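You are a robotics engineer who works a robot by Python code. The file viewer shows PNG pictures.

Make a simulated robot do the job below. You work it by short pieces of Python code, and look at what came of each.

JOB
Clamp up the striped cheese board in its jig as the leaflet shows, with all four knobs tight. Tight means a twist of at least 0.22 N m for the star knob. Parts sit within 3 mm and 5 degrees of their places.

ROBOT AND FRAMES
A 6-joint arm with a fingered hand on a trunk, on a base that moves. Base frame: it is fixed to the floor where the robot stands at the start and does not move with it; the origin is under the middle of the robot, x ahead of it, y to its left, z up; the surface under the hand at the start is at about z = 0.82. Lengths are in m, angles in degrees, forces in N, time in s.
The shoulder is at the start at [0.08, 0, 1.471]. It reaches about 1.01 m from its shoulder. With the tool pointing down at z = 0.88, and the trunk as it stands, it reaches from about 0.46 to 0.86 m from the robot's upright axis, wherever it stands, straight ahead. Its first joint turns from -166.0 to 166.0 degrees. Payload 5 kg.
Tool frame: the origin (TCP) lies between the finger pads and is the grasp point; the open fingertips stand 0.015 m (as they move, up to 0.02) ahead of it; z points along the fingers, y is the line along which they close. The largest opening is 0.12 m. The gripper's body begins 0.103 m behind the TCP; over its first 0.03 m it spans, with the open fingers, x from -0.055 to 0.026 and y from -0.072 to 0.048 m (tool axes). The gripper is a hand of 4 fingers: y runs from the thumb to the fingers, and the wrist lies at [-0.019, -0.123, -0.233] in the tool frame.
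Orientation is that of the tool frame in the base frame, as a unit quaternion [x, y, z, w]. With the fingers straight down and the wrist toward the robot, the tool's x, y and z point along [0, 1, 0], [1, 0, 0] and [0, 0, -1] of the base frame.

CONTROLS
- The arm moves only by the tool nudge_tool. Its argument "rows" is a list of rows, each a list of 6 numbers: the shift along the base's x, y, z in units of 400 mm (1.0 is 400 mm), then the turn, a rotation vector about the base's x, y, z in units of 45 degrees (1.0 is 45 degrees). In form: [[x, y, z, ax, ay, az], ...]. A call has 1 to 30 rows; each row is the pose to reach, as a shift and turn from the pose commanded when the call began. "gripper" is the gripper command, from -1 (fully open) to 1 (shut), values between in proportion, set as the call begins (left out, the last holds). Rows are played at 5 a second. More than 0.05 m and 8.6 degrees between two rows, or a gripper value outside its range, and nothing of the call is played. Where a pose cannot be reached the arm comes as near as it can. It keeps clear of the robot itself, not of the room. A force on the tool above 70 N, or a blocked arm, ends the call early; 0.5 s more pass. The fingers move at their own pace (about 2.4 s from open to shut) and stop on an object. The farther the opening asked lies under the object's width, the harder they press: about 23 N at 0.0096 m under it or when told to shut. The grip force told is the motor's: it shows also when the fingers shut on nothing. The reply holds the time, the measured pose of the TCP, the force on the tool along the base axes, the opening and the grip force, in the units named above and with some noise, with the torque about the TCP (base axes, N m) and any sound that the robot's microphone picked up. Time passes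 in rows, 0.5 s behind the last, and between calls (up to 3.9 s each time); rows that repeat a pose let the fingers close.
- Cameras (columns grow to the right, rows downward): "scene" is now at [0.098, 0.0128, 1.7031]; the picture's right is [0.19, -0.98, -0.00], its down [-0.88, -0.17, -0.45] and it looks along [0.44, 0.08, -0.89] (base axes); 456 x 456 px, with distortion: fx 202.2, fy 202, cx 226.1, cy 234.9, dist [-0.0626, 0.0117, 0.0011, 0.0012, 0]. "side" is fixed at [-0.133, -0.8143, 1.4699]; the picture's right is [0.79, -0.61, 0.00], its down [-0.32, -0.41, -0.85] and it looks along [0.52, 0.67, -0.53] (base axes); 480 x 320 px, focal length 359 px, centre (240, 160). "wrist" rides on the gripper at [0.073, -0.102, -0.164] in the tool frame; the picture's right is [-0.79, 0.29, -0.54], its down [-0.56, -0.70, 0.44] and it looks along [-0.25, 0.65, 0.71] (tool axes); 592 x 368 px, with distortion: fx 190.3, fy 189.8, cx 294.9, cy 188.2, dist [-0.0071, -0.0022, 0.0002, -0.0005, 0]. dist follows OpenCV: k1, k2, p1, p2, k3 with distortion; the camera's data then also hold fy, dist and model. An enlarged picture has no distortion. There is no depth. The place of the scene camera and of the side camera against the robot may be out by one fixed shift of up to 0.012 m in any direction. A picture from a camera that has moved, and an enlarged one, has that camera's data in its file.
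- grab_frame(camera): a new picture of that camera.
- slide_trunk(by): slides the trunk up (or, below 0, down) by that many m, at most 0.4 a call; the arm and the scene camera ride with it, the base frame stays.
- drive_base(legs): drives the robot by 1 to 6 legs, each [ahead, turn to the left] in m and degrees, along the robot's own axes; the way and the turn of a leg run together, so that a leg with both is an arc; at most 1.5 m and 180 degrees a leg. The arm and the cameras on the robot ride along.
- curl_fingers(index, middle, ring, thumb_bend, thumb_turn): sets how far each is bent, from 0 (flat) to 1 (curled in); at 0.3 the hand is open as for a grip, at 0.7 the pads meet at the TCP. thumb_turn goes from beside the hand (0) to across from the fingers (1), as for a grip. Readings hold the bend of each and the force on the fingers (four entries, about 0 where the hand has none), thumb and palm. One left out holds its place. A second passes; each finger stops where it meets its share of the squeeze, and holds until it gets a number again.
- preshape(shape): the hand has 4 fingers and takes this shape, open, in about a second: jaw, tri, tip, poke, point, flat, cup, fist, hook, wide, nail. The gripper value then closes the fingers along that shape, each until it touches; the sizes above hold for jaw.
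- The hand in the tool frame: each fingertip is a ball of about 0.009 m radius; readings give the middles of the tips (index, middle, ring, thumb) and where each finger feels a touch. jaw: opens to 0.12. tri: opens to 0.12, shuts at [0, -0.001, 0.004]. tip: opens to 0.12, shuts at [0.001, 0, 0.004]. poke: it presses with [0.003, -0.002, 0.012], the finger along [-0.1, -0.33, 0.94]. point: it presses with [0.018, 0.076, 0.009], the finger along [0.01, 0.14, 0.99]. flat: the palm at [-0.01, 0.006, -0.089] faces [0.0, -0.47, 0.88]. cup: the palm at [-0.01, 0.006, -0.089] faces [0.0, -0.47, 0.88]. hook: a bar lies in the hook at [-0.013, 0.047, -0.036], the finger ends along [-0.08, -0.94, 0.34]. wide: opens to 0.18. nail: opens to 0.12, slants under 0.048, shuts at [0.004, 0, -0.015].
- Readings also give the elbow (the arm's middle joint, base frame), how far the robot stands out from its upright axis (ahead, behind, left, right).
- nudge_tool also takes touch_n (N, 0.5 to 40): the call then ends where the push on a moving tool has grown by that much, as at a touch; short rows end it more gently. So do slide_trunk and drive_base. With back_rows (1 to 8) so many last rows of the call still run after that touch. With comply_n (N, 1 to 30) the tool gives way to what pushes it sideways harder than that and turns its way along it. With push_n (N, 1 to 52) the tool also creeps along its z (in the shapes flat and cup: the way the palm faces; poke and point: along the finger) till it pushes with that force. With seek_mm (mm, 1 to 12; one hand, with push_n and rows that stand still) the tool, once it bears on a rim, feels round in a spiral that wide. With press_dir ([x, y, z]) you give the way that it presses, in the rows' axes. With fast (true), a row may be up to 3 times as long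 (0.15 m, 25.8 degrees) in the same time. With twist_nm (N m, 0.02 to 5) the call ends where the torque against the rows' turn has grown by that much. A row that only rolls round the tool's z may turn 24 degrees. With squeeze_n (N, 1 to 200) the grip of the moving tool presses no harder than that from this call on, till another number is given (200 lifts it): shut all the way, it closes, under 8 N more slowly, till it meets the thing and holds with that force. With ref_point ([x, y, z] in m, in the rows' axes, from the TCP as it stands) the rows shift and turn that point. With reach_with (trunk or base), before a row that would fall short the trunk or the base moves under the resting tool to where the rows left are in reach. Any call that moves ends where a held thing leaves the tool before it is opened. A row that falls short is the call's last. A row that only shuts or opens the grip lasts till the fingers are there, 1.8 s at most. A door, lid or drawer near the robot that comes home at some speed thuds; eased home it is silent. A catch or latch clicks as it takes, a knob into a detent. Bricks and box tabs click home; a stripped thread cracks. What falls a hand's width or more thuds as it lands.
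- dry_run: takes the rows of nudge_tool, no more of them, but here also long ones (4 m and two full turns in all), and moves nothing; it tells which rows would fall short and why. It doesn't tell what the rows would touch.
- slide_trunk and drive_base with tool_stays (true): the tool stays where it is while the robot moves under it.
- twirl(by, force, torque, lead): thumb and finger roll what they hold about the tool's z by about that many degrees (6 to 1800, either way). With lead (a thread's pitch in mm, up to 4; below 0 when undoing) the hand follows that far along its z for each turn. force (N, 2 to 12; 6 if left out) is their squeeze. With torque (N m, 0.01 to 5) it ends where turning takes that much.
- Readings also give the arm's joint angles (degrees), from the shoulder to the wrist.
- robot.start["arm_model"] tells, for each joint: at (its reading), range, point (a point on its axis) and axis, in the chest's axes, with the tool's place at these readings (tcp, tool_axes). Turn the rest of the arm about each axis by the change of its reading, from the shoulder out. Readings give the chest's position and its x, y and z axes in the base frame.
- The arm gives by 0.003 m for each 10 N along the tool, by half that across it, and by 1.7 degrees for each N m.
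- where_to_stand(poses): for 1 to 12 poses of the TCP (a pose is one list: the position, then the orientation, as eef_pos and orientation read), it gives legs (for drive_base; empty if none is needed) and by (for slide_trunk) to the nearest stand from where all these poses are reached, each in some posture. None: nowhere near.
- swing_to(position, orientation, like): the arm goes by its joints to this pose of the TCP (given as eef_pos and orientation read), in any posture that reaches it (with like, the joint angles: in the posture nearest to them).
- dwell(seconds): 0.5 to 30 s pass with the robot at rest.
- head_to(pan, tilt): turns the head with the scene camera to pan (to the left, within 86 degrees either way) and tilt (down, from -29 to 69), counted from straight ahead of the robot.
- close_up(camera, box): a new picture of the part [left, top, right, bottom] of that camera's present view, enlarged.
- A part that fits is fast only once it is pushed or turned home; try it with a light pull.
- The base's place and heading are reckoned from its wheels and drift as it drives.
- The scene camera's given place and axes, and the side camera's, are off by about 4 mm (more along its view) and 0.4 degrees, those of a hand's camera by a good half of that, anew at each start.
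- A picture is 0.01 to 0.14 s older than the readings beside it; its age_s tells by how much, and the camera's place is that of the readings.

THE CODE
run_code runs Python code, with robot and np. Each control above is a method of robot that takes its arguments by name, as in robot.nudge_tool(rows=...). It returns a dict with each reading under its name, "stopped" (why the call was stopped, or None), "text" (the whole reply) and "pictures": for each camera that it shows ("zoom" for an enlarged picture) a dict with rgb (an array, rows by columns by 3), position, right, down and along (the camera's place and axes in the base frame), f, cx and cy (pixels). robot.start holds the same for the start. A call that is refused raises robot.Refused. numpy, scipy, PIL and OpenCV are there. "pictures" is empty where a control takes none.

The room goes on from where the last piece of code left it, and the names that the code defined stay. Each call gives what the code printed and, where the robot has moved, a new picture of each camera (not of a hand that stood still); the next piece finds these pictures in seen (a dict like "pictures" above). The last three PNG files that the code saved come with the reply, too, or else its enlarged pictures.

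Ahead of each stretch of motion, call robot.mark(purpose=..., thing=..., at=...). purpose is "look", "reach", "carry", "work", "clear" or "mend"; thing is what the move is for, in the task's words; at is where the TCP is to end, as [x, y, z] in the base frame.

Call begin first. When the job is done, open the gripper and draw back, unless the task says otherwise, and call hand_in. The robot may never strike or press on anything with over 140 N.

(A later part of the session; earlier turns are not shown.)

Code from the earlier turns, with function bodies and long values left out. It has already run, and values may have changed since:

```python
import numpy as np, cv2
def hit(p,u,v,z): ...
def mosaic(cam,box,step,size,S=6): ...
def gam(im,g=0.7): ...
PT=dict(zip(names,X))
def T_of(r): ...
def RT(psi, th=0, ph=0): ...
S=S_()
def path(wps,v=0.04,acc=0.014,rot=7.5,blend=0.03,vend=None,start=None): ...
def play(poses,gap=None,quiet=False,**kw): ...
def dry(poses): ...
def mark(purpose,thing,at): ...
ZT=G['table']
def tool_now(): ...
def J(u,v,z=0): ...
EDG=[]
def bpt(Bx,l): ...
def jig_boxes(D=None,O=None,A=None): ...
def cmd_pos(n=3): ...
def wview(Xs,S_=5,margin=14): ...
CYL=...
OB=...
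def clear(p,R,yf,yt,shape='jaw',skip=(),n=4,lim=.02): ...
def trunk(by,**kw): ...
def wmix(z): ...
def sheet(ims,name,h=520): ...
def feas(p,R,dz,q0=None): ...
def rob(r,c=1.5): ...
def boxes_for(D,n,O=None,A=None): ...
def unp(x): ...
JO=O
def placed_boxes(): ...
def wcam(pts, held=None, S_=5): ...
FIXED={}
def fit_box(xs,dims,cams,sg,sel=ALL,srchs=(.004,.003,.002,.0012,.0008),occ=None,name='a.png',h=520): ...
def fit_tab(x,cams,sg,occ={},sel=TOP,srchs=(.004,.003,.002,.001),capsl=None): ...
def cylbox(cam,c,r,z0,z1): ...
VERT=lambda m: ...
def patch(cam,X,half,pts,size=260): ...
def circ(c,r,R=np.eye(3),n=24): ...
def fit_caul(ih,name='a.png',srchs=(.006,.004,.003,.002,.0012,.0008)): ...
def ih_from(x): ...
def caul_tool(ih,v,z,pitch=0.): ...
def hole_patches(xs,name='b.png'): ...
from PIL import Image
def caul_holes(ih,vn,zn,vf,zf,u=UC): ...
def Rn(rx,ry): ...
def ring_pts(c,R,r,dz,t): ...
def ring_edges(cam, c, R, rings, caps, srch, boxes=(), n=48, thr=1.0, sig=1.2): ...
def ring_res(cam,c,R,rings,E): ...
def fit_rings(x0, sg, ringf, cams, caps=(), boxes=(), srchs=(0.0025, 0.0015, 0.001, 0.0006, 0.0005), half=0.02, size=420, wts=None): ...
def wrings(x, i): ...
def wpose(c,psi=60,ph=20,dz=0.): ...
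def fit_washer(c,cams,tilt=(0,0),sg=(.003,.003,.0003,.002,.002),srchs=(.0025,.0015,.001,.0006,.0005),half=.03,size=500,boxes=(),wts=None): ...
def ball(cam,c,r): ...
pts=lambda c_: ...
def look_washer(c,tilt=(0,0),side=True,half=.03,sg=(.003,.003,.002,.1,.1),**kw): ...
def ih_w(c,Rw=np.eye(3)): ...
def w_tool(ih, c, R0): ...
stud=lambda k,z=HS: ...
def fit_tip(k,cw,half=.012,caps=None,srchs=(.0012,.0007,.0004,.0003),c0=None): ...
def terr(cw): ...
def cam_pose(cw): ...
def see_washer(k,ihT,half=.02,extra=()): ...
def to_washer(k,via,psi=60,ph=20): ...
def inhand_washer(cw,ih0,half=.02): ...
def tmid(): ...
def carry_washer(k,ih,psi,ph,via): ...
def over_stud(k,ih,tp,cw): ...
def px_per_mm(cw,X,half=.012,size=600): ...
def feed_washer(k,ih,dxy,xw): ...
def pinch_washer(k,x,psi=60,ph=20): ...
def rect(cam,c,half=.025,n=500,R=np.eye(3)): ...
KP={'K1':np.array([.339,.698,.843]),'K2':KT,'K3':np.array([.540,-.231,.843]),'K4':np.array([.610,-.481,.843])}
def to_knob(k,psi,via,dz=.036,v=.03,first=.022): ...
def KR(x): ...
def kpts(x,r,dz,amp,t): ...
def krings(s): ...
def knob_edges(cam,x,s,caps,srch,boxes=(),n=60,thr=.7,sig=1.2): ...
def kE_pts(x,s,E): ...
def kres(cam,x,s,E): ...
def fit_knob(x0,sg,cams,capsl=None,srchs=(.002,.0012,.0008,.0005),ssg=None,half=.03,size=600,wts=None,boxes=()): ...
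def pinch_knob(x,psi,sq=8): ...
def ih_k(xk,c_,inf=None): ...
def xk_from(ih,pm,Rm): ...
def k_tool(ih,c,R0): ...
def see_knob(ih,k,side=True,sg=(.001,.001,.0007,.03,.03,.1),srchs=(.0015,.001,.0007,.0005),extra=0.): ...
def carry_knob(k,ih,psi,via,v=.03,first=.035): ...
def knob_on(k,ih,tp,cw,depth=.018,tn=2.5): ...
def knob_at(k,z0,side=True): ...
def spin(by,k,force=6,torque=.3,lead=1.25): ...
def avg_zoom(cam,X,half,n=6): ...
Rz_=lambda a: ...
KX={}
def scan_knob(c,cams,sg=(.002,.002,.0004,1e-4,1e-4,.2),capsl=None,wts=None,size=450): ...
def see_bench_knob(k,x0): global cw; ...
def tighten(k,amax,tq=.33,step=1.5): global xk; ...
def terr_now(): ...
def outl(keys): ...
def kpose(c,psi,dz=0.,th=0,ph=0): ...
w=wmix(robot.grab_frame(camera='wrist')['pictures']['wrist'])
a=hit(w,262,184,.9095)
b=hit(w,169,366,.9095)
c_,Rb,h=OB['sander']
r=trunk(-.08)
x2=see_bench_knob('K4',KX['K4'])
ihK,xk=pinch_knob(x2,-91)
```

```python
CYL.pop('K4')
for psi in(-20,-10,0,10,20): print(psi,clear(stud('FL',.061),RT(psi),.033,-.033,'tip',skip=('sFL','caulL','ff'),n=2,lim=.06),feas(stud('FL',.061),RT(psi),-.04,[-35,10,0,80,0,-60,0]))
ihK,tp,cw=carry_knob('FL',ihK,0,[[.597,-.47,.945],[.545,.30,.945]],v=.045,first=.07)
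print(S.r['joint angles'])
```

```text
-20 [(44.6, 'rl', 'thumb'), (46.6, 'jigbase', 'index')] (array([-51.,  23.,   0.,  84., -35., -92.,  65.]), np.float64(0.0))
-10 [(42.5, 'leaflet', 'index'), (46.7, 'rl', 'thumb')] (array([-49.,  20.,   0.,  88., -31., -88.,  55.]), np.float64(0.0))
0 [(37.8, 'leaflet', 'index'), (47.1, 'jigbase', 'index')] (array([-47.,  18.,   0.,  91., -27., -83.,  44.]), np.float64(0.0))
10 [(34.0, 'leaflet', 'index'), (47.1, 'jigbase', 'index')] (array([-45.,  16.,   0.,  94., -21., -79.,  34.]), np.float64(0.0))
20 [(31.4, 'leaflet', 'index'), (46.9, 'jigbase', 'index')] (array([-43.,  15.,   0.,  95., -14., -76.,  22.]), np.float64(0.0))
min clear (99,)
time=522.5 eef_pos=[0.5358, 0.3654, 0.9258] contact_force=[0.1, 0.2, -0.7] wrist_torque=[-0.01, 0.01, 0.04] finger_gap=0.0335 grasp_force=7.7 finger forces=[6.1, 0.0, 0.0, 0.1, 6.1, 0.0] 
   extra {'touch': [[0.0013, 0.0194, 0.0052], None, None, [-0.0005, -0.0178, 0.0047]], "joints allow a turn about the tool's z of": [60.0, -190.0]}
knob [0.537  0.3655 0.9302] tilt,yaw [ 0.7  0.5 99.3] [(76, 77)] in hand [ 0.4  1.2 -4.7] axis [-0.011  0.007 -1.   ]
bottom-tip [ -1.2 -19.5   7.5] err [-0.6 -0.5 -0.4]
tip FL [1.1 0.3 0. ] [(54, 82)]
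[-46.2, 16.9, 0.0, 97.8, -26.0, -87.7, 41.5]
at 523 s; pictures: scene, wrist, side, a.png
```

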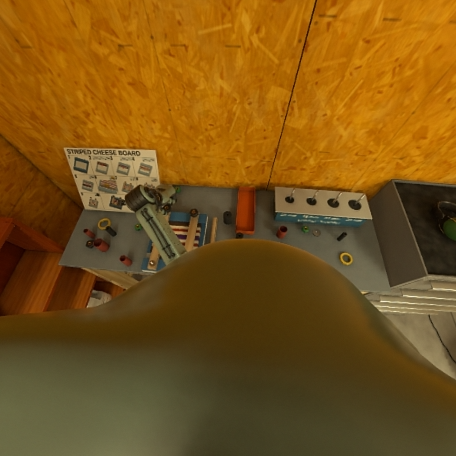

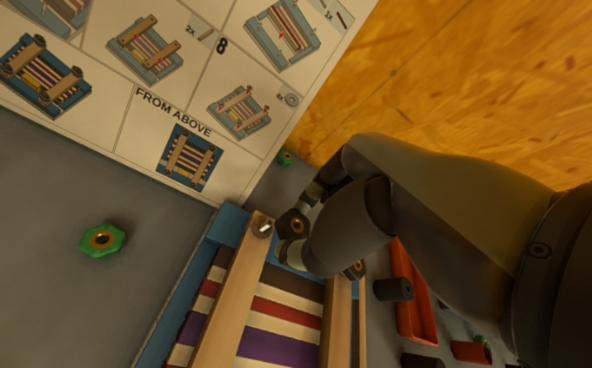

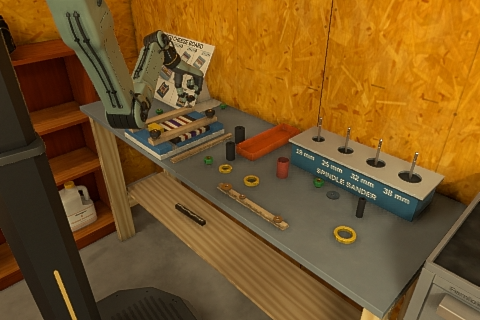

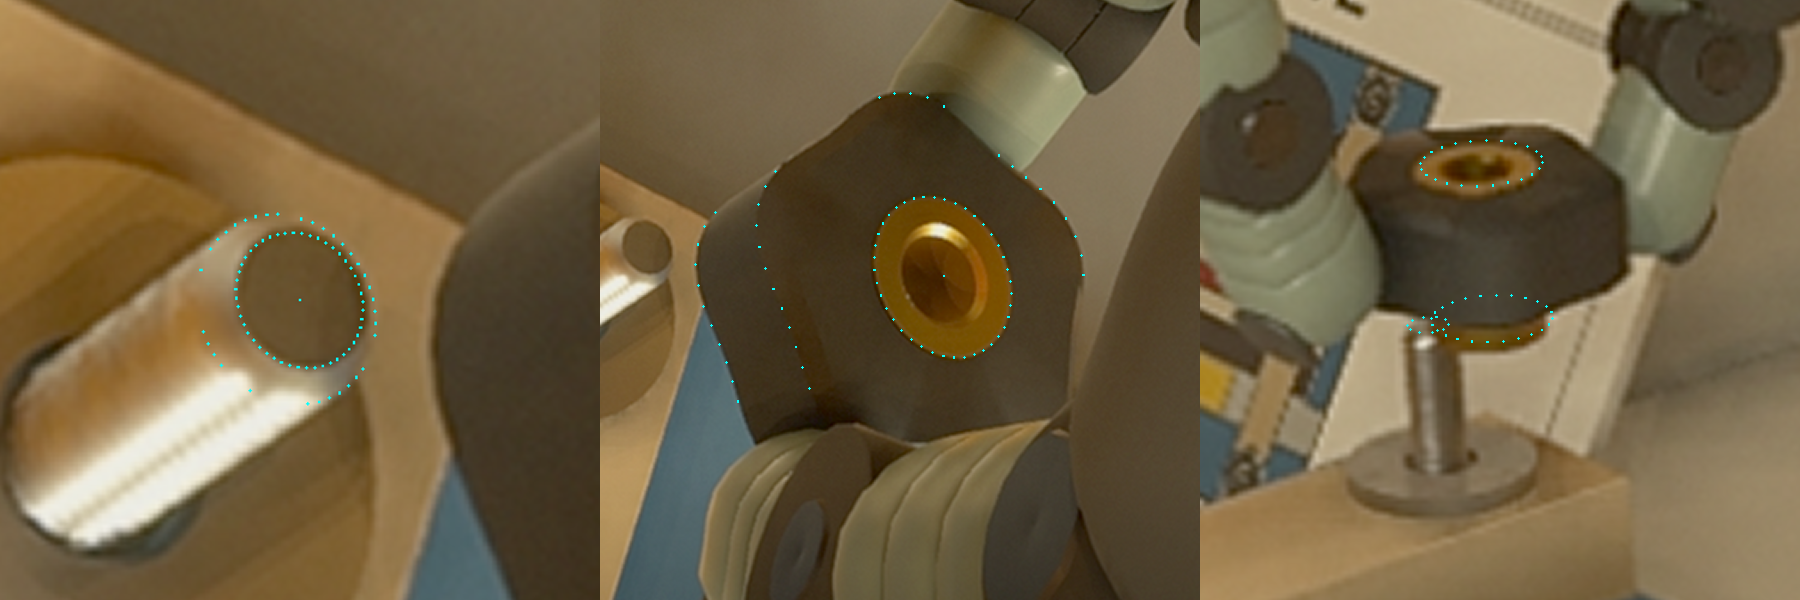

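```python
z=mosaic('wrist',[0,0,330,200],(100,60),(120,75),S=5)
Image.fromarray(gam(z['rgb'],.7)).save('b.png')
ihK,xk=knob_on('FL',ihK,tp,cw)
```

```text
time=526.8 eef_pos=[0.5374, 0.3857, 0.9048] contact_force=[-0.7, -0.2, -1.5] wrist_torque=[-0.03, 0.0, 0.02] finger_gap=0.0337 grasp_force=8.3 finger forces=[6.4, 0.0, 0.0, 0.1, 6.4, 0.1] STOP:stopped in row 19: the force on the tool changed by as much as was asked; the commanded pose now lies on the row's line, as far along as the tool got
   extra {'touch': [[0.0005, 0.0196, 0.0055], None, None, [-0.0005, -0.0176, 0.0025]], "joints allow a turn about the tool's z of": [100.0, -160.0], 'stopped in row 19': "the force on the tool changed by as much as was asked; the commanded pose now lies on the row's line, as far along as the tool got"}
knob [0.5386 0.3857 0.9092] tilt,yaw [  0.2   0.3 100.3] [(77, 80)] in hand [ 0.2  1.1 -4.7] axis [-0.001  0.012 -1.   ]
bottom-tip [  0.5   0.5 -13.5] err [-0.4  0.3 -0.2]
at 527 s; pictures: scene, wrist, side, a.png
```

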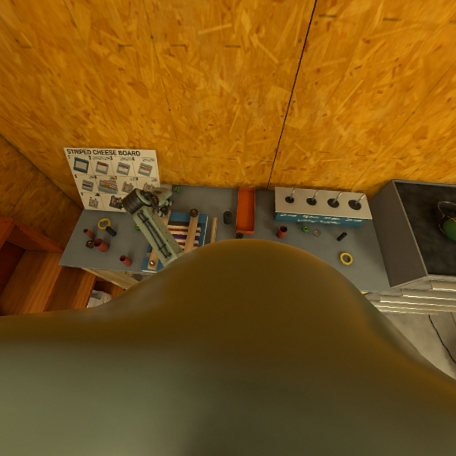

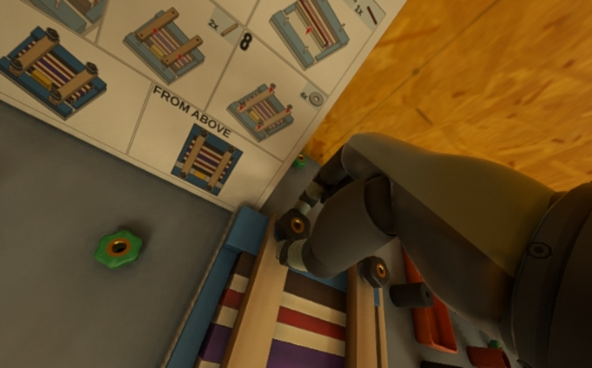

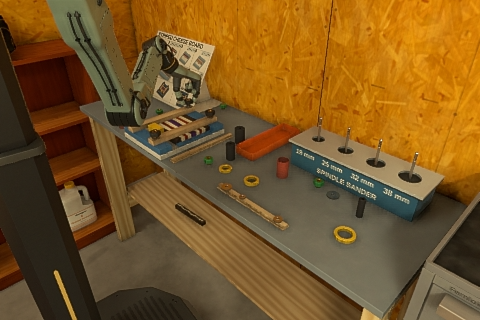

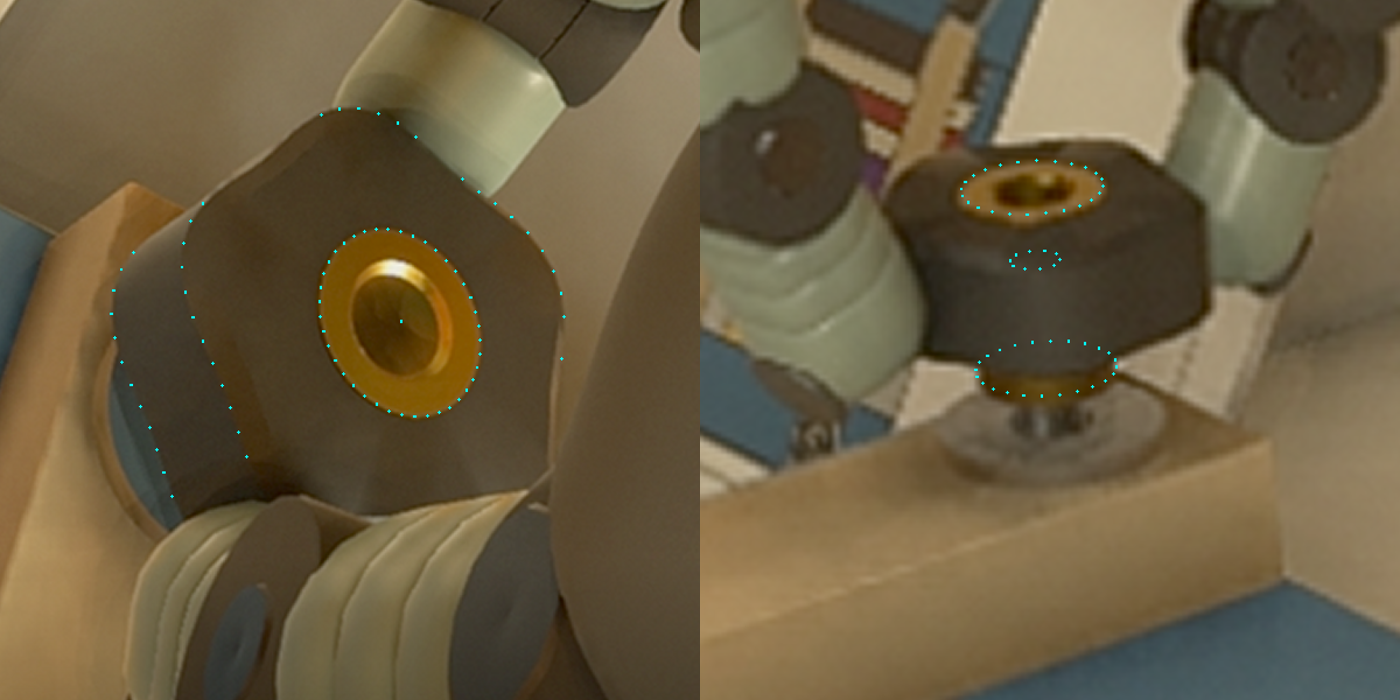

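```python
Image.fromarray(gam(z['rgb'],.7)).save('b.png')
r=spin(1440,'FL',torque=.33)
xk=knob_at('FL',S.p[2]+.004)
```

```text
time: 614.4 | eef_pos: [0.5503, 0.3582, 0.8968] | orientation: [0.486, 0.874, 0.004, 0.004] | contact_force: [3.5, -1.0, 0.5] | mean force: [5.3, -0.55, 0.07] | wrist_torque: [0.0, 0.02, -0.04] | finger_gap: 0.0 | grasp_force: 8.8 | finger forces: [0.0, 0.0, 0.1, 0.0, 0.1, 0.0] | fingertips: [[0.0028, 0.0077, 0.0055], [-0.0114, -0.0031, -0.0702], [-0.0329, -0.0042, -0.0772], [0.0004, -0.0068, 0.0014]] | fingers rolled: 1320.0 | strokes: 30 | stopped: the grip shut on nothing
cmd moved [ 11.71 -26.67  -7.33] rot [ 0.26 -0.36 31.85]
knob [0.9 0.7 3.5] bottom z 43.8 tilt,yaw [-0.2  0.3 72. ] [(104, 113)]
at 614 s; pictures: scene, wrist, side, a.png
```

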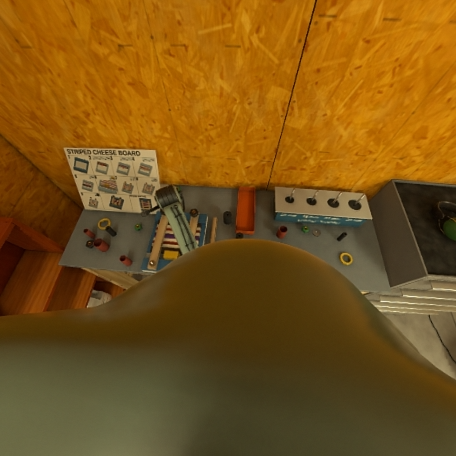

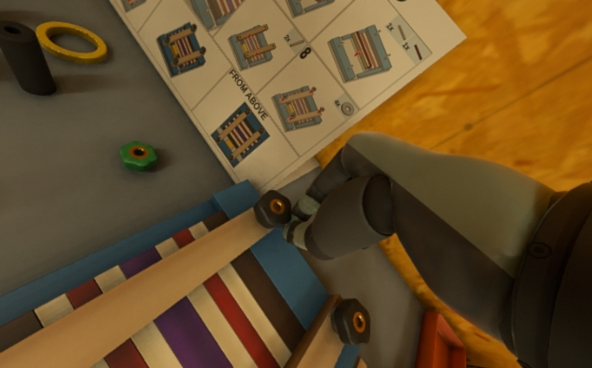

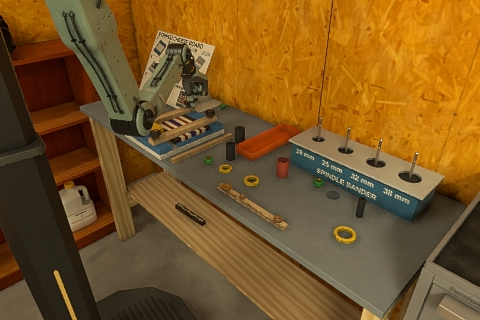

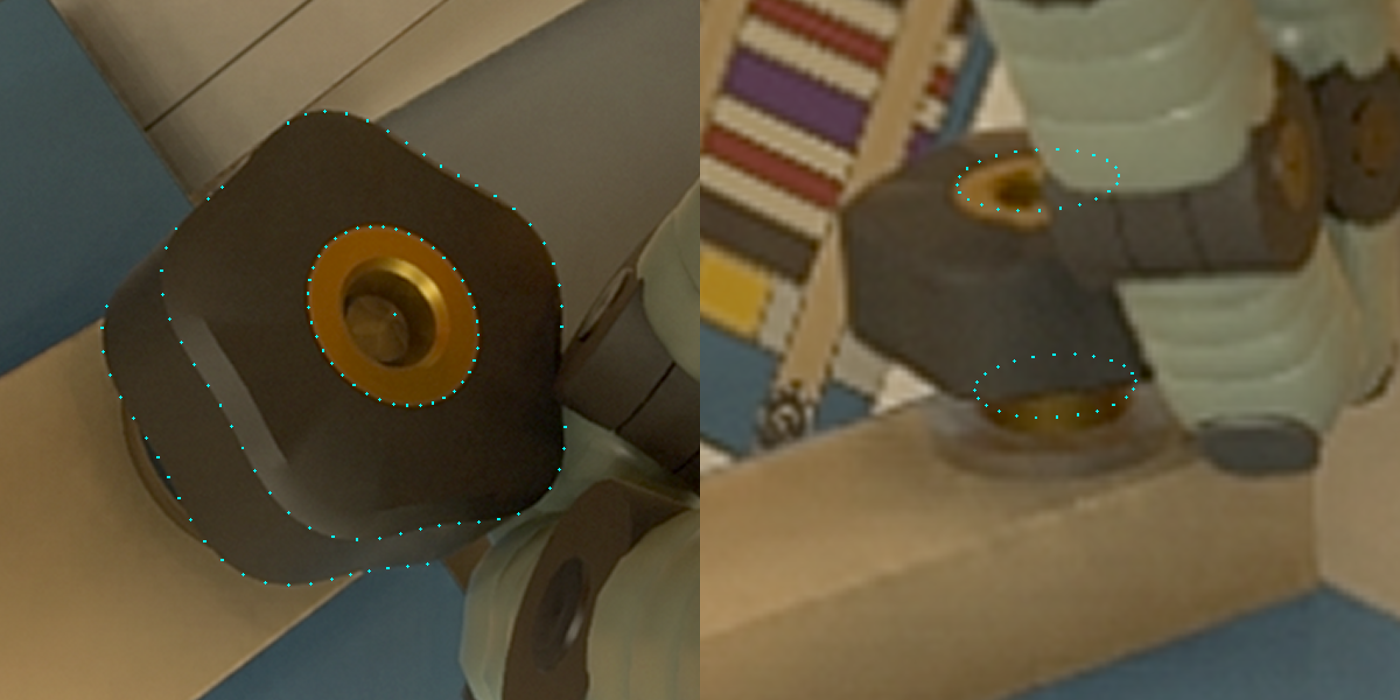

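```python
r=robot.dwell(seconds=.5);S.r=r;print(r['text'])
S.R=T_of(r)[1];S.p=cmd_pos();print(S.p)
cwj=wcam(np.array([J(-.2,.12,.02),J(-.15,-.12,.02),J(.05,-.12,.02),J(.05,.12,.02)]),None,4)
B=dict(jig_boxes(),caulL=FIXED['caulL'],caulR=FIXED['caulR'])
def boxpts(Bx,n=25): return np.concatenate([bpt(Bx,a+np.linspace(0,1,n)[:,None]*(b-a)) for a,b,_ in EDG])
sd=avg_zoom('side',J(-.05,.05,.08),75,2)
sheet([patch(sd,J(-.03,.08,.1),.25,np.concatenate([boxpts(OB['leaflet']),boxpts(B['ff']),boxpts(B['nf'])]),900),patch(avg_zoom('side',S.p,30,2),S.p,.07,S.p[None],900)],'a.png',900)
```

```text
time: 614.9
eef_pos: [0.5502, 0.3582, 0.8967]
orientation: [0.486, 0.874, 0.004, 0.004]
contact_force: [2.1, -0.3, -0.5]
mean force: [2.69, -0.71, 0.22]
wrist_torque: [-0.04, 0.01, -0.02]
finger_gap: 0.0
grasp_force: 8.1
shape: tip
bend: [0.67, 1.0, 1.0, 0.71, 1.0]
finger forces: [0.0, 0.0, 0.0, 0.1, 0.0, 0.0]
fingertips: [[0.0036, 0.0065, 0.0069], [-0.0114, -0.0031, -0.0702], [-0.0329, -0.0042, -0.0772], [0.0004, -0.0068, 0.0014]]
joint angles: [-36.5, 13.6, 0.0, 97.3, -3.1, -73.5, 4.4]
elbow: [0.1869, 0.0801, 1.0463]
trunk travel left (down, up): [-0.709, 0.131]
robot x, y, heading: [0.0015, -0.0002, 0.1]
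stands out: [0.614, 0.296, 0.406, 0.338]
chest position: [0.0004, -0.0004, 1.4298]
chest axes: [[1.0, 0.0, -0.0001], [0.0, 1.0, -0.0001], [0.0001, 0.0001, 1.0]]
head pan, tilt: [10.8, 63.1]
[0.5496 0.3586 0.8973]
cam [ 0.6 -0.2 -0.7 -1.  -0.4 -0.9] (210, 239)
at 615 s; pictures: scene, wrist, side, a.png
```

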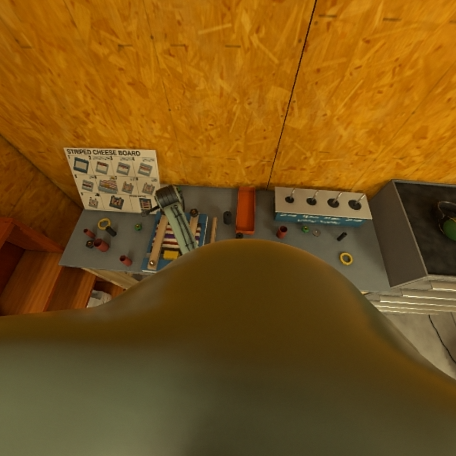

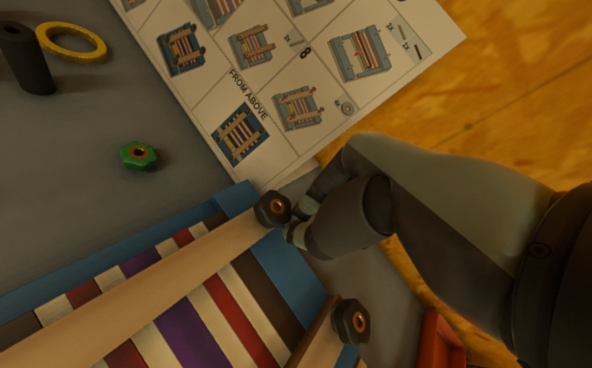

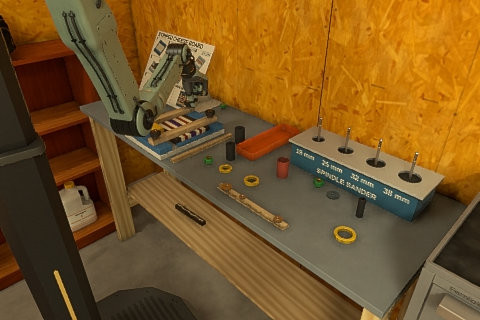

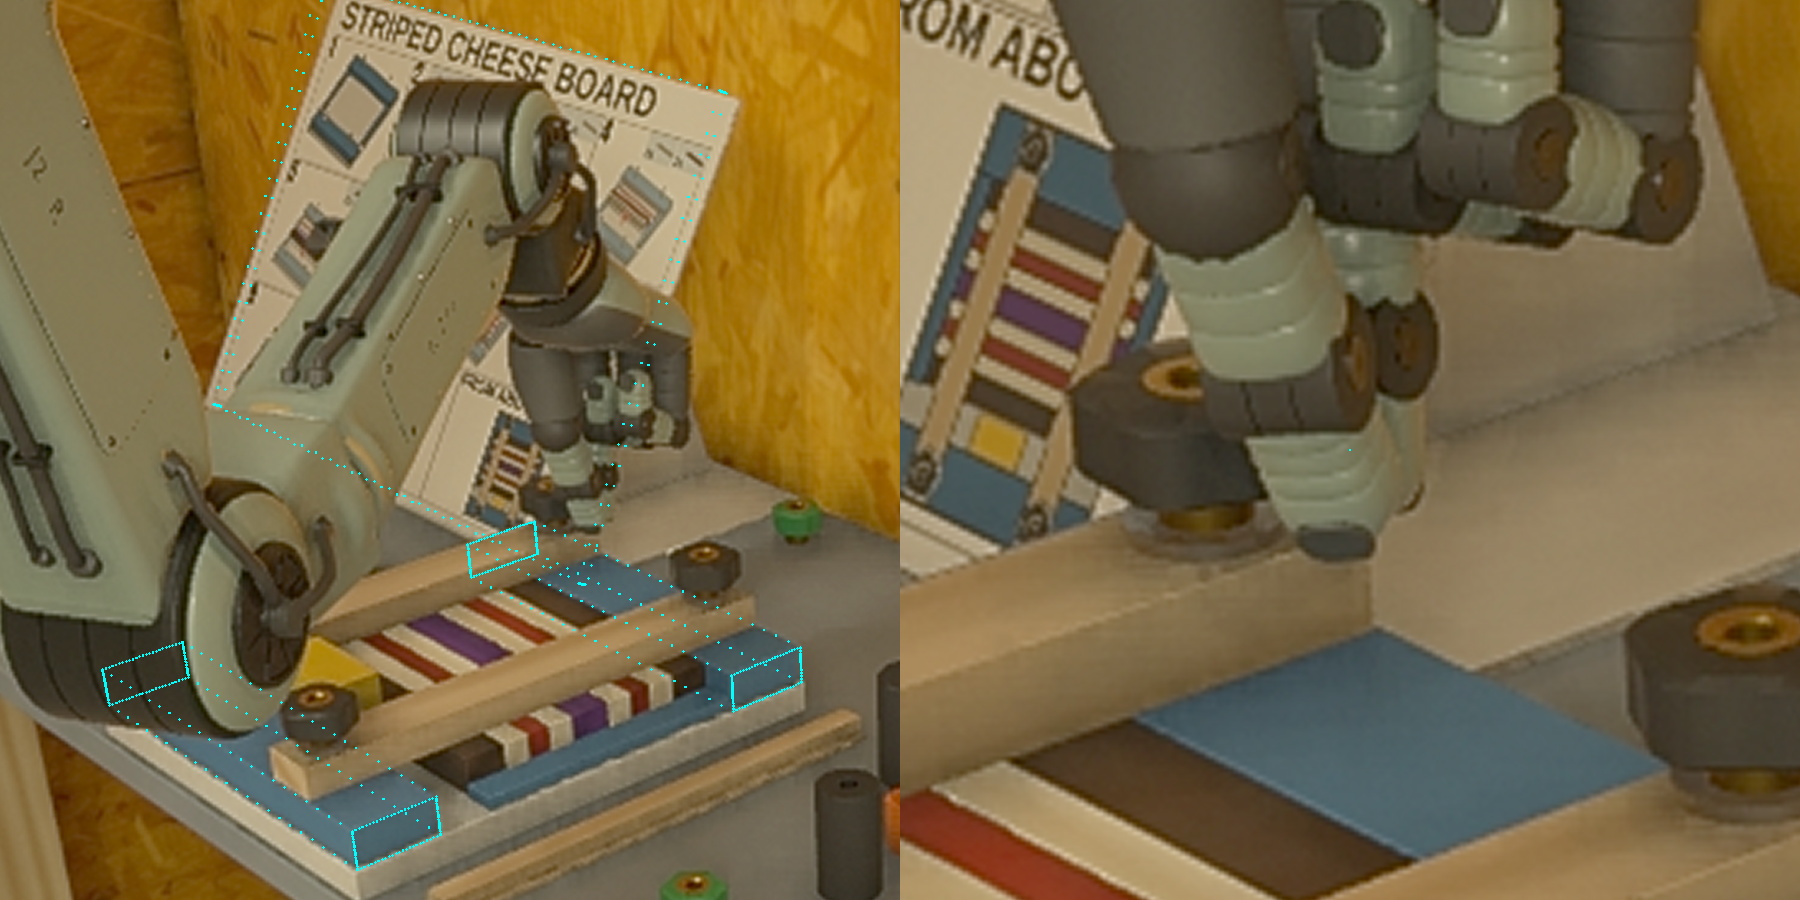

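```python
xt=S.R[:,0];cK=np.r_[xk[:2]-terr_now()[:2]*.5,0]
R=RT(44);p=np.array([cK[0],cK[1],.9003])-R@[.0006,.0006,0]
pa=S.p-xt*.004+[0,0,.003];Ra=RT(36)
pb=p-R[:,0]*.026
mark('mend','star knob',p)
ps=path([(pa,Ra)],v=.002,acc=.002,rot=1.5)+[(pa,Ra)]*1+path([(pb,R),(p,R)],v=.008,acc=.003,rot=3,blend=.004,vend=.003,start=(pa,Ra))
print(len(ps),dry(ps))
r=play(ps,gap=.052,touch_n=4)
if r['stopped']: S.p=cmd_pos()
tool_now();xk=knob_at('FL',JO[2]+.0658);print('in tool',S.R.T@(xk[:3]-S.p)*1000,r['fingertips'])
```

```text
12 every row is in reach
time=617.8 eef_pos=[0.5382, 0.385, 0.8992] contact_force=[0.3, 0.1, -0.6] wrist_torque=[-0.02, 0.02, 0.0] finger_gap=0.0521 grasp_force=0.0 finger forces=[0.1, 0.0, 0.0, 0.0, 0.0, 0.1] 
   extra {"joints allow a turn about the tool's z of": [140.0, -120.0]}
cam-cmd [-1.   1.2 -1.3] eef-cmd [-0.6 -0.1 -1.1] rot [ 0.05 -0.08 -0.23]
knob [0.9 0.9 3.4] bottom z 43.71 tilt,yaw [-0.2  0.2  0.3] [(100, 102)]
in tool [ 0.6967  0.8328 -3.8523] [[0.0003, 0.0353, 0.005], [-0.0112, -0.0056, -0.0553], [-0.033, -0.0086, -0.0647], [-0.0001, -0.0363, 0.0033]]
at 618 s; pictures: scene, wrist, side, a.png
```

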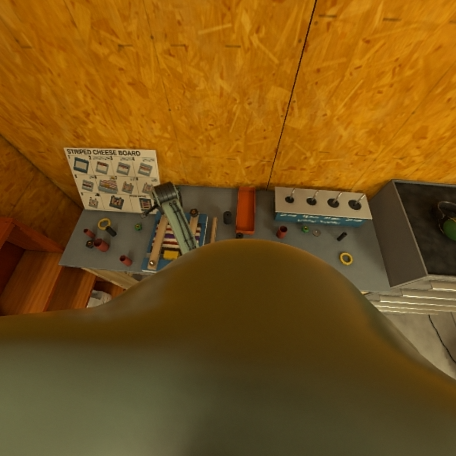

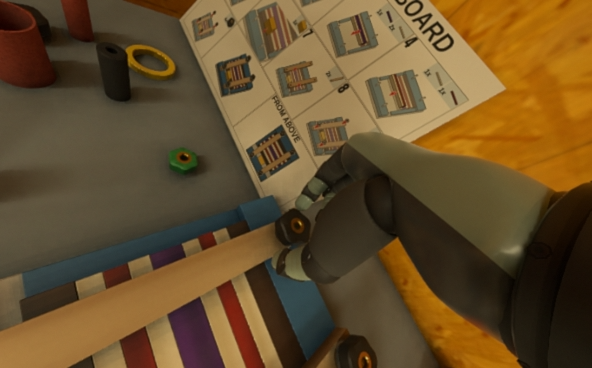

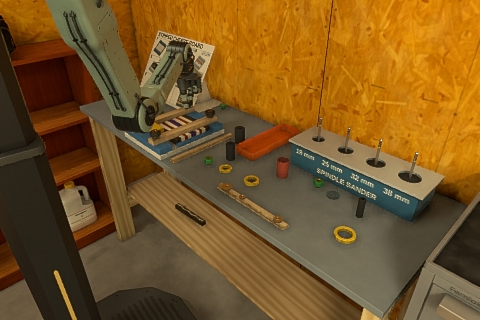

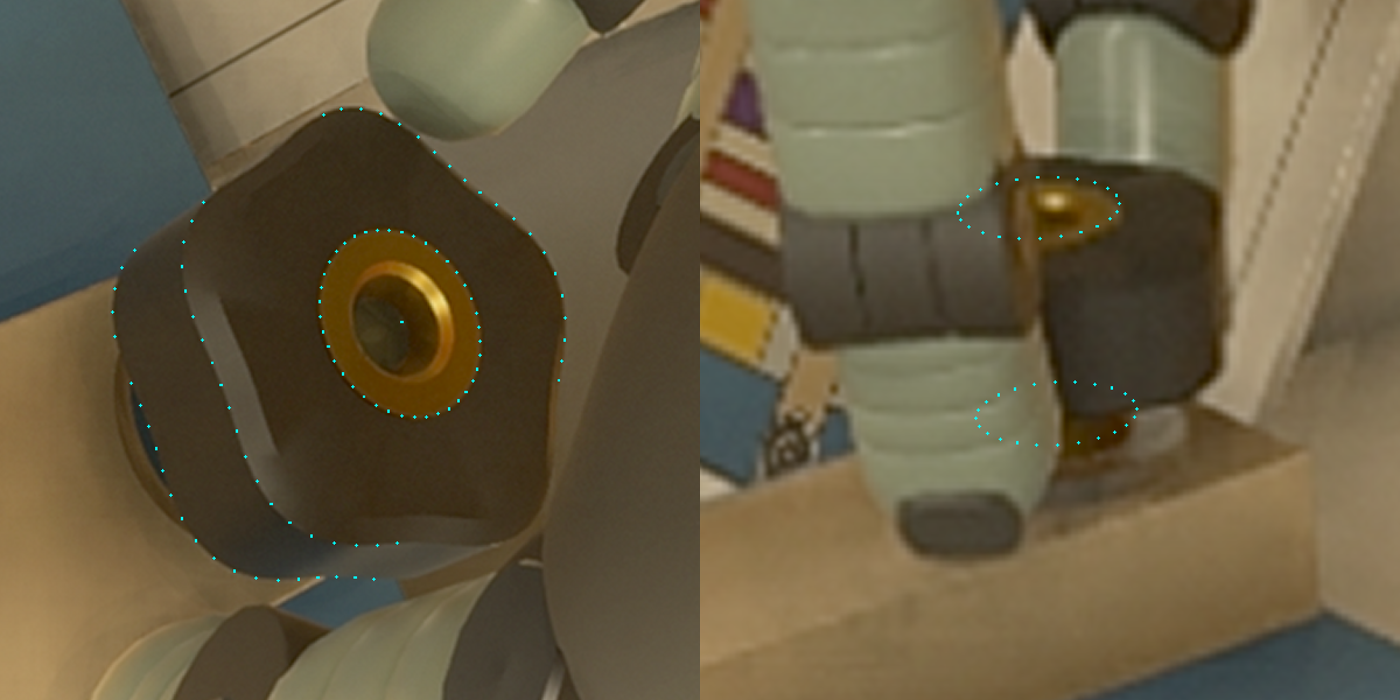

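```python
r=tighten('FL',24,.33)
```

```text
time=619.7 eef_pos=[0.5385, 0.385, 0.8994] contact_force=[-0.1, -2.6, 0.5] wrist_torque=[0.0, 0.0, -0.04] finger_gap=0.0319 grasp_force=23.1 finger forces=[20.4, 0.1, 0.0, 0.0, 21.8, 0.0] 
   extra {'mean force': [-0.1, -0.66, 0.07], 'touch': [[0.0009, 0.019, 0.0051], None, None, [0.0006, -0.0178, 0.0036]], "joints allow a turn about the tool's z of": [140.0, -120.0]}
time=622.9 eef_pos=[0.5376, 0.3851, 0.8996] contact_force=[-1.0, -1.6, 0.2] wrist_torque=[0.0, -0.01, 0.3] finger_gap=0.0303 grasp_force=23.3 finger forces=[21.5, 0.0, 0.0, 0.0, 23.3, 0.0] STOP:stopped in row 10: the torque grew by the amount asked; the commanded pose is now the measured one
   extra {'touch': [[0.0007, 0.0189, 0.0034], None, None, [-0.0025, -0.0184, 0.0026]], "joints allow a turn about the tool's z of": [130.0, -130.0], 'stopped in row 10': 'the torque grew by the amount asked; the commanded pose is now the measured one'}
turned hand -11.742031885253441
knob [1.2 0.3 3.6] bottom z 43.86 tilt,yaw [ 0.1  0.2 -0.8] [(84, 89)]
knob turned -1.1133525653641883
at 623 s; pictures: scene, wrist, side, a.png
```

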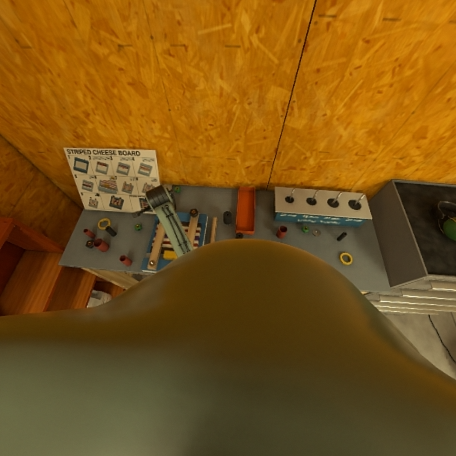

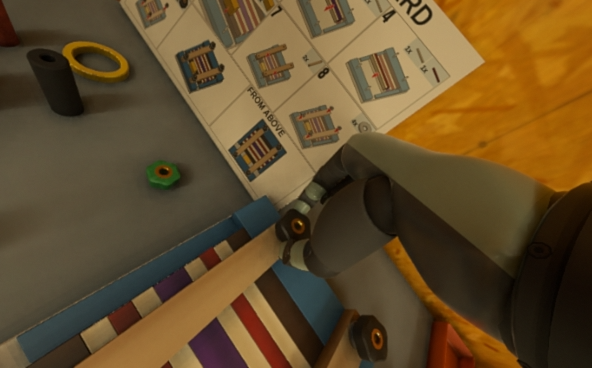

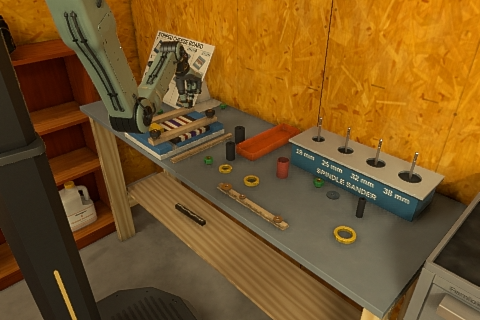

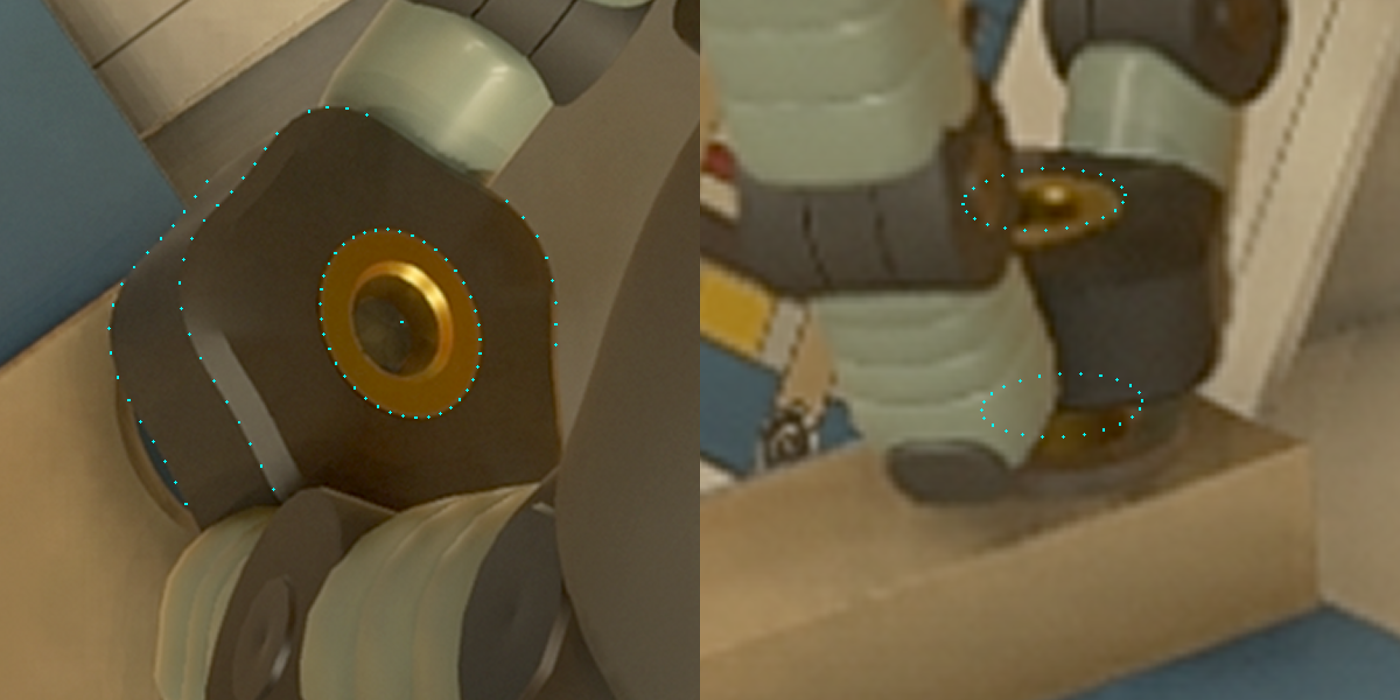

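```python
CYL['kFL']=(stud('FL')[:2],.020,JO[2]+.0655-ZT)
S.R=T_of(r)[1]
# refit the two sleeves from the fixed camera and the hand camera
for k in('slv1','slv2'):
    c_,rr,h=CYL[k];X=np.r_[c_,ZT+h];cams=[avg_zoom('scene',X,36,3)]
    x,ims,inf=fit_rings(np.r_[X,0,0,rr],[.003,.003,.0005,1e-4,1e-4,.001],lambda x,i:[(x[5],0,'far'),(x[5]-.002,0,'all')],cams,srchs=(.002,.001,.0007),half=.04);print(k,x[:3],x[5],c_,rr,inf)
def k1pose(c,psi=60,th=3,ph=-27,dz=0.):
    R=RT(psi,th,ph);p=np.array([c[0],c[1],ZT+.0152+dz])-R@[.0007,0,.004];return p,R
for ph in(-24,-27,-30):
    p,R=k1pose(KP['K1'],ph=ph);nail=min((p+R@[sx*.007,-.034,.0156])[2] for sx in(-1,1))-ZT
    print(ph,'nail',round(nail*1e3,1),[x for x in clear(p,R,.0345,-.0355,'tip',skip=('K1',),n=5,lim=.05) if x[1]!='bench'],feas(p,R,-.04,[-65,10,0,80,0,-60,0]),feas(p,R,-.07,[-65,10,0,80,0,-60,0])[0])
for psi in(0,10,20,30):
    for dz in(-.04,-.07):
        print(psi,dz,feas(stud('NL',.09),RT(psi,3,-27),dz,[-65,0,0,100,0,-60,0]),feas(stud('NL',.061),RT(psi),dz,[-55,0,0,100,0,-60,0]))
```

```text
slv1 [0.3845 0.7176 0.8798] 0.011719352418622576 [0.3854 0.7185] 0.0113 [(47, 63)]
slv2 [0.3407 0.6333 0.8798] 0.02119172512022974 [0.3412 0.6345] 0.021 [(64, 69)]
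-24 nail 0.3 [(7.3, 'slv1', 'ring'), (8.0, 'slv2', 'thumb')] (array([-79.,  44.,   0.,  34., -42., -50.,  31.]), np.float64(0.0)) [-79.  42.   0.  44. -38. -56.  25.]
-27 nail 0.2 [(8.0, 'slv2', 'thumb'), (8.9, 'slv1', 'ring')] (array([-80.,  46.,   0.,  28., -46., -50.,  34.]), np.float64(0.0)) [-80.  43.   0.  40. -42. -56.  27.]
-30 nail 0.2 [(8.1, 'slv2', 'thumb'), (9.1, 'slv1', 'index')] (array([-80.,  50.,   0.,  20., -52., -49.,  40.]), np.float64(0.0)) [-80.  45.   0.  36. -46. -56.  29.]
0 -0.04 (array([ -80.,   11.,    0.,  102.,  -52., -115.,   47.]), np.float64(0.0162)) (array([ -75.,   -1.,    0.,  116.,  -36., -101.,   63.]), np.float64(0.0))
0 -0.07 (array([ -80.,   10.,    0.,  106.,  -54., -115.,   43.]), np.float64(0.0274)) (array([ -75.,    0.,    0.,  120.,  -37., -105.,   60.]), np.float64(0.0))
10 -0.04 (array([ -81.,    9.,    0.,  105.,  -52., -113.,   40.]), np.float64(0.0)) (array([-73.,  -4.,   0., 119., -33., -95.,  54.]), np.float64(0.0))
10 -0.07 (array([ -81.,   10.,    0.,  109.,  -54., -115.,   36.]), np.float64(0.0052)) (array([ -73.,   -2.,    0.,  123.,  -33., -100.,   51.]), np.float64(0.0))
20 -0.04 (array([ -81.,    6.,    0.,  109.,  -50., -107.,   34.]), np.float64(0.0)) (array([-70.,  -6.,   0., 121., -28., -90.,  44.]), np.float64(0.0))
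20 -0.07 (array([ -81.,    7.,    0.,  113.,  -52., -111.,   30.]), np.float64(0.0)) (array([-70.,  -4.,   0., 125., -28., -94.,  42.]), np.float64(0.0))
30 -0.04 (array([ -81.,    2.,    0.,  114.,  -48., -101.,   27.]), np.float64(0.0)) (array([-67.,  -8.,   0., 123., -21., -85.,  33.]), np.float64(0.0))
30 -0.07 (array([ -81.,    3.,    0.,  117.,  -48., -105.,   23.]), np.float64(0.0)) (array([-67.,  -6.,   0., 127., -21., -90.,  31.]), np.float64(0.0))
at 623 s; pictures: 1983_zoom.png, 1985_zoom.png, 1987_zoom.png
```

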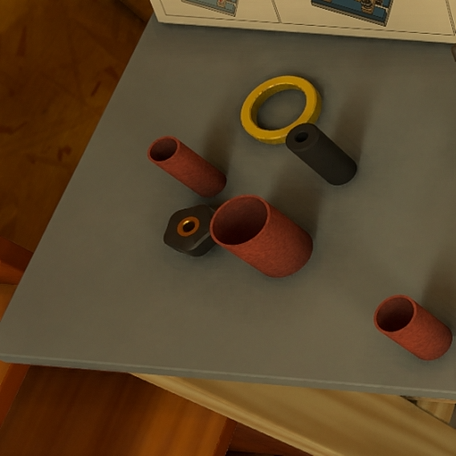

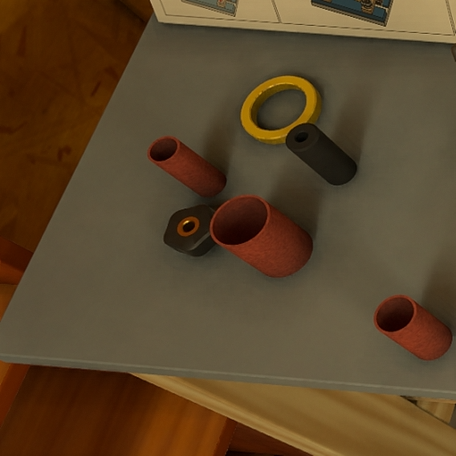

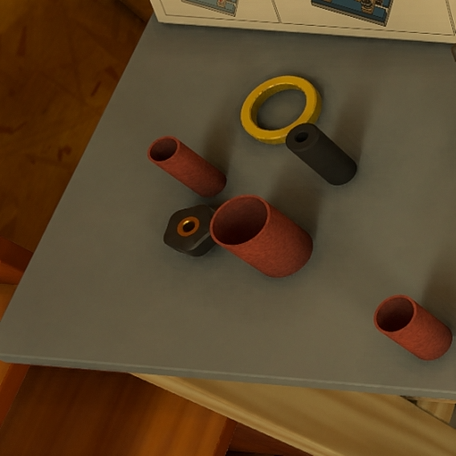

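```python
def k1pose(c,psi=61,th=3,ph=-25,dz=0.):
    R=RT(psi,th,ph);p=np.array([c[0],c[1],ZT+.0162+dz])-R@[.0007,.0003,.004];return p,R
p,R=k1pose(KP['K1'],dz=.04)
wps=[(S.p+[-.002,0,.03],S.R),([.50,.41,.94],RT(36,0,-3)),([p[0]+.006,p[1]-.012,.925],R),(p,R)]
ps=[(S.p,S.R)]+path(wps,v=.036,acc=.008,blend=.02,vend=.005)
t=dry(ps);print(t,len(ps),dry([k1pose(KP['K1'])]))
print('min clear',[(clear(p_,R_,.035,-.036,'tip',n=1,lim=.06) or [(99,)])[0][:2] for p_,R_ in ps[3:]])
assert 'every row' in t
mark('reach','star knob',p)
r=play(ps,gap=.050)
tool_now()
x2=see_bench_knob('K1',KX['K1'])
cw2=wmix(wview(np.r_[outl(['slv1','slv2']),circ(S.p,.04)],4));cs2=avg_zoom('side',S.p,30,2)
sheet([patch(cw2,S.p-[0,0,.02],.09,outl(['slv1','slv2']),800),patch(cs2,S.p,.09,outl(['slv1','slv2']),800)],'b.png',800)
```

```text
every row is in reach 19 every row is in reach
min clear [(17.4, 'kFL'), (31.6, 'kFL'), (53.0, 'caulL'), (99,), (99,), (99,), (51.1, 'drum1'), (38.0, 'drum1'), (37.6, 'drum1'), (33.5, 'slv2'), (32.1, 'slv2'), (26.4, 'slv2'), (15.3, 'slv2'), (6.6, 'slv2'), (5.7, 'slv2'), (7.0, 'slv2')]
time=628.1 eef_pos=[0.3405, 0.6999, 0.8824] contact_force=[0.0, -0.1, 0.0] wrist_torque=[-0.01, 0.02, -0.02] finger_gap=0.0496 grasp_force=0.1 finger forces=[0.0, 0.0, 0.1, 0.1, 0.1, 0.0] 
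   extra {"joints allow a turn about the tool's z of": [20.0, -60.0]}
cam-cmd [1.3 1.3 0.1] eef-cmd [1.1 0.6 0.9] rot [ 0.42  0.15 -0.75]
[0.3392 0.6998 0.8433] [-1.4  0.6  0.3] -7.390020870413314 [(112, 118)] [0.7977 0.6541 0.3437]
at 628 s; pictures: scene, wrist, side, a.png, b.png
```

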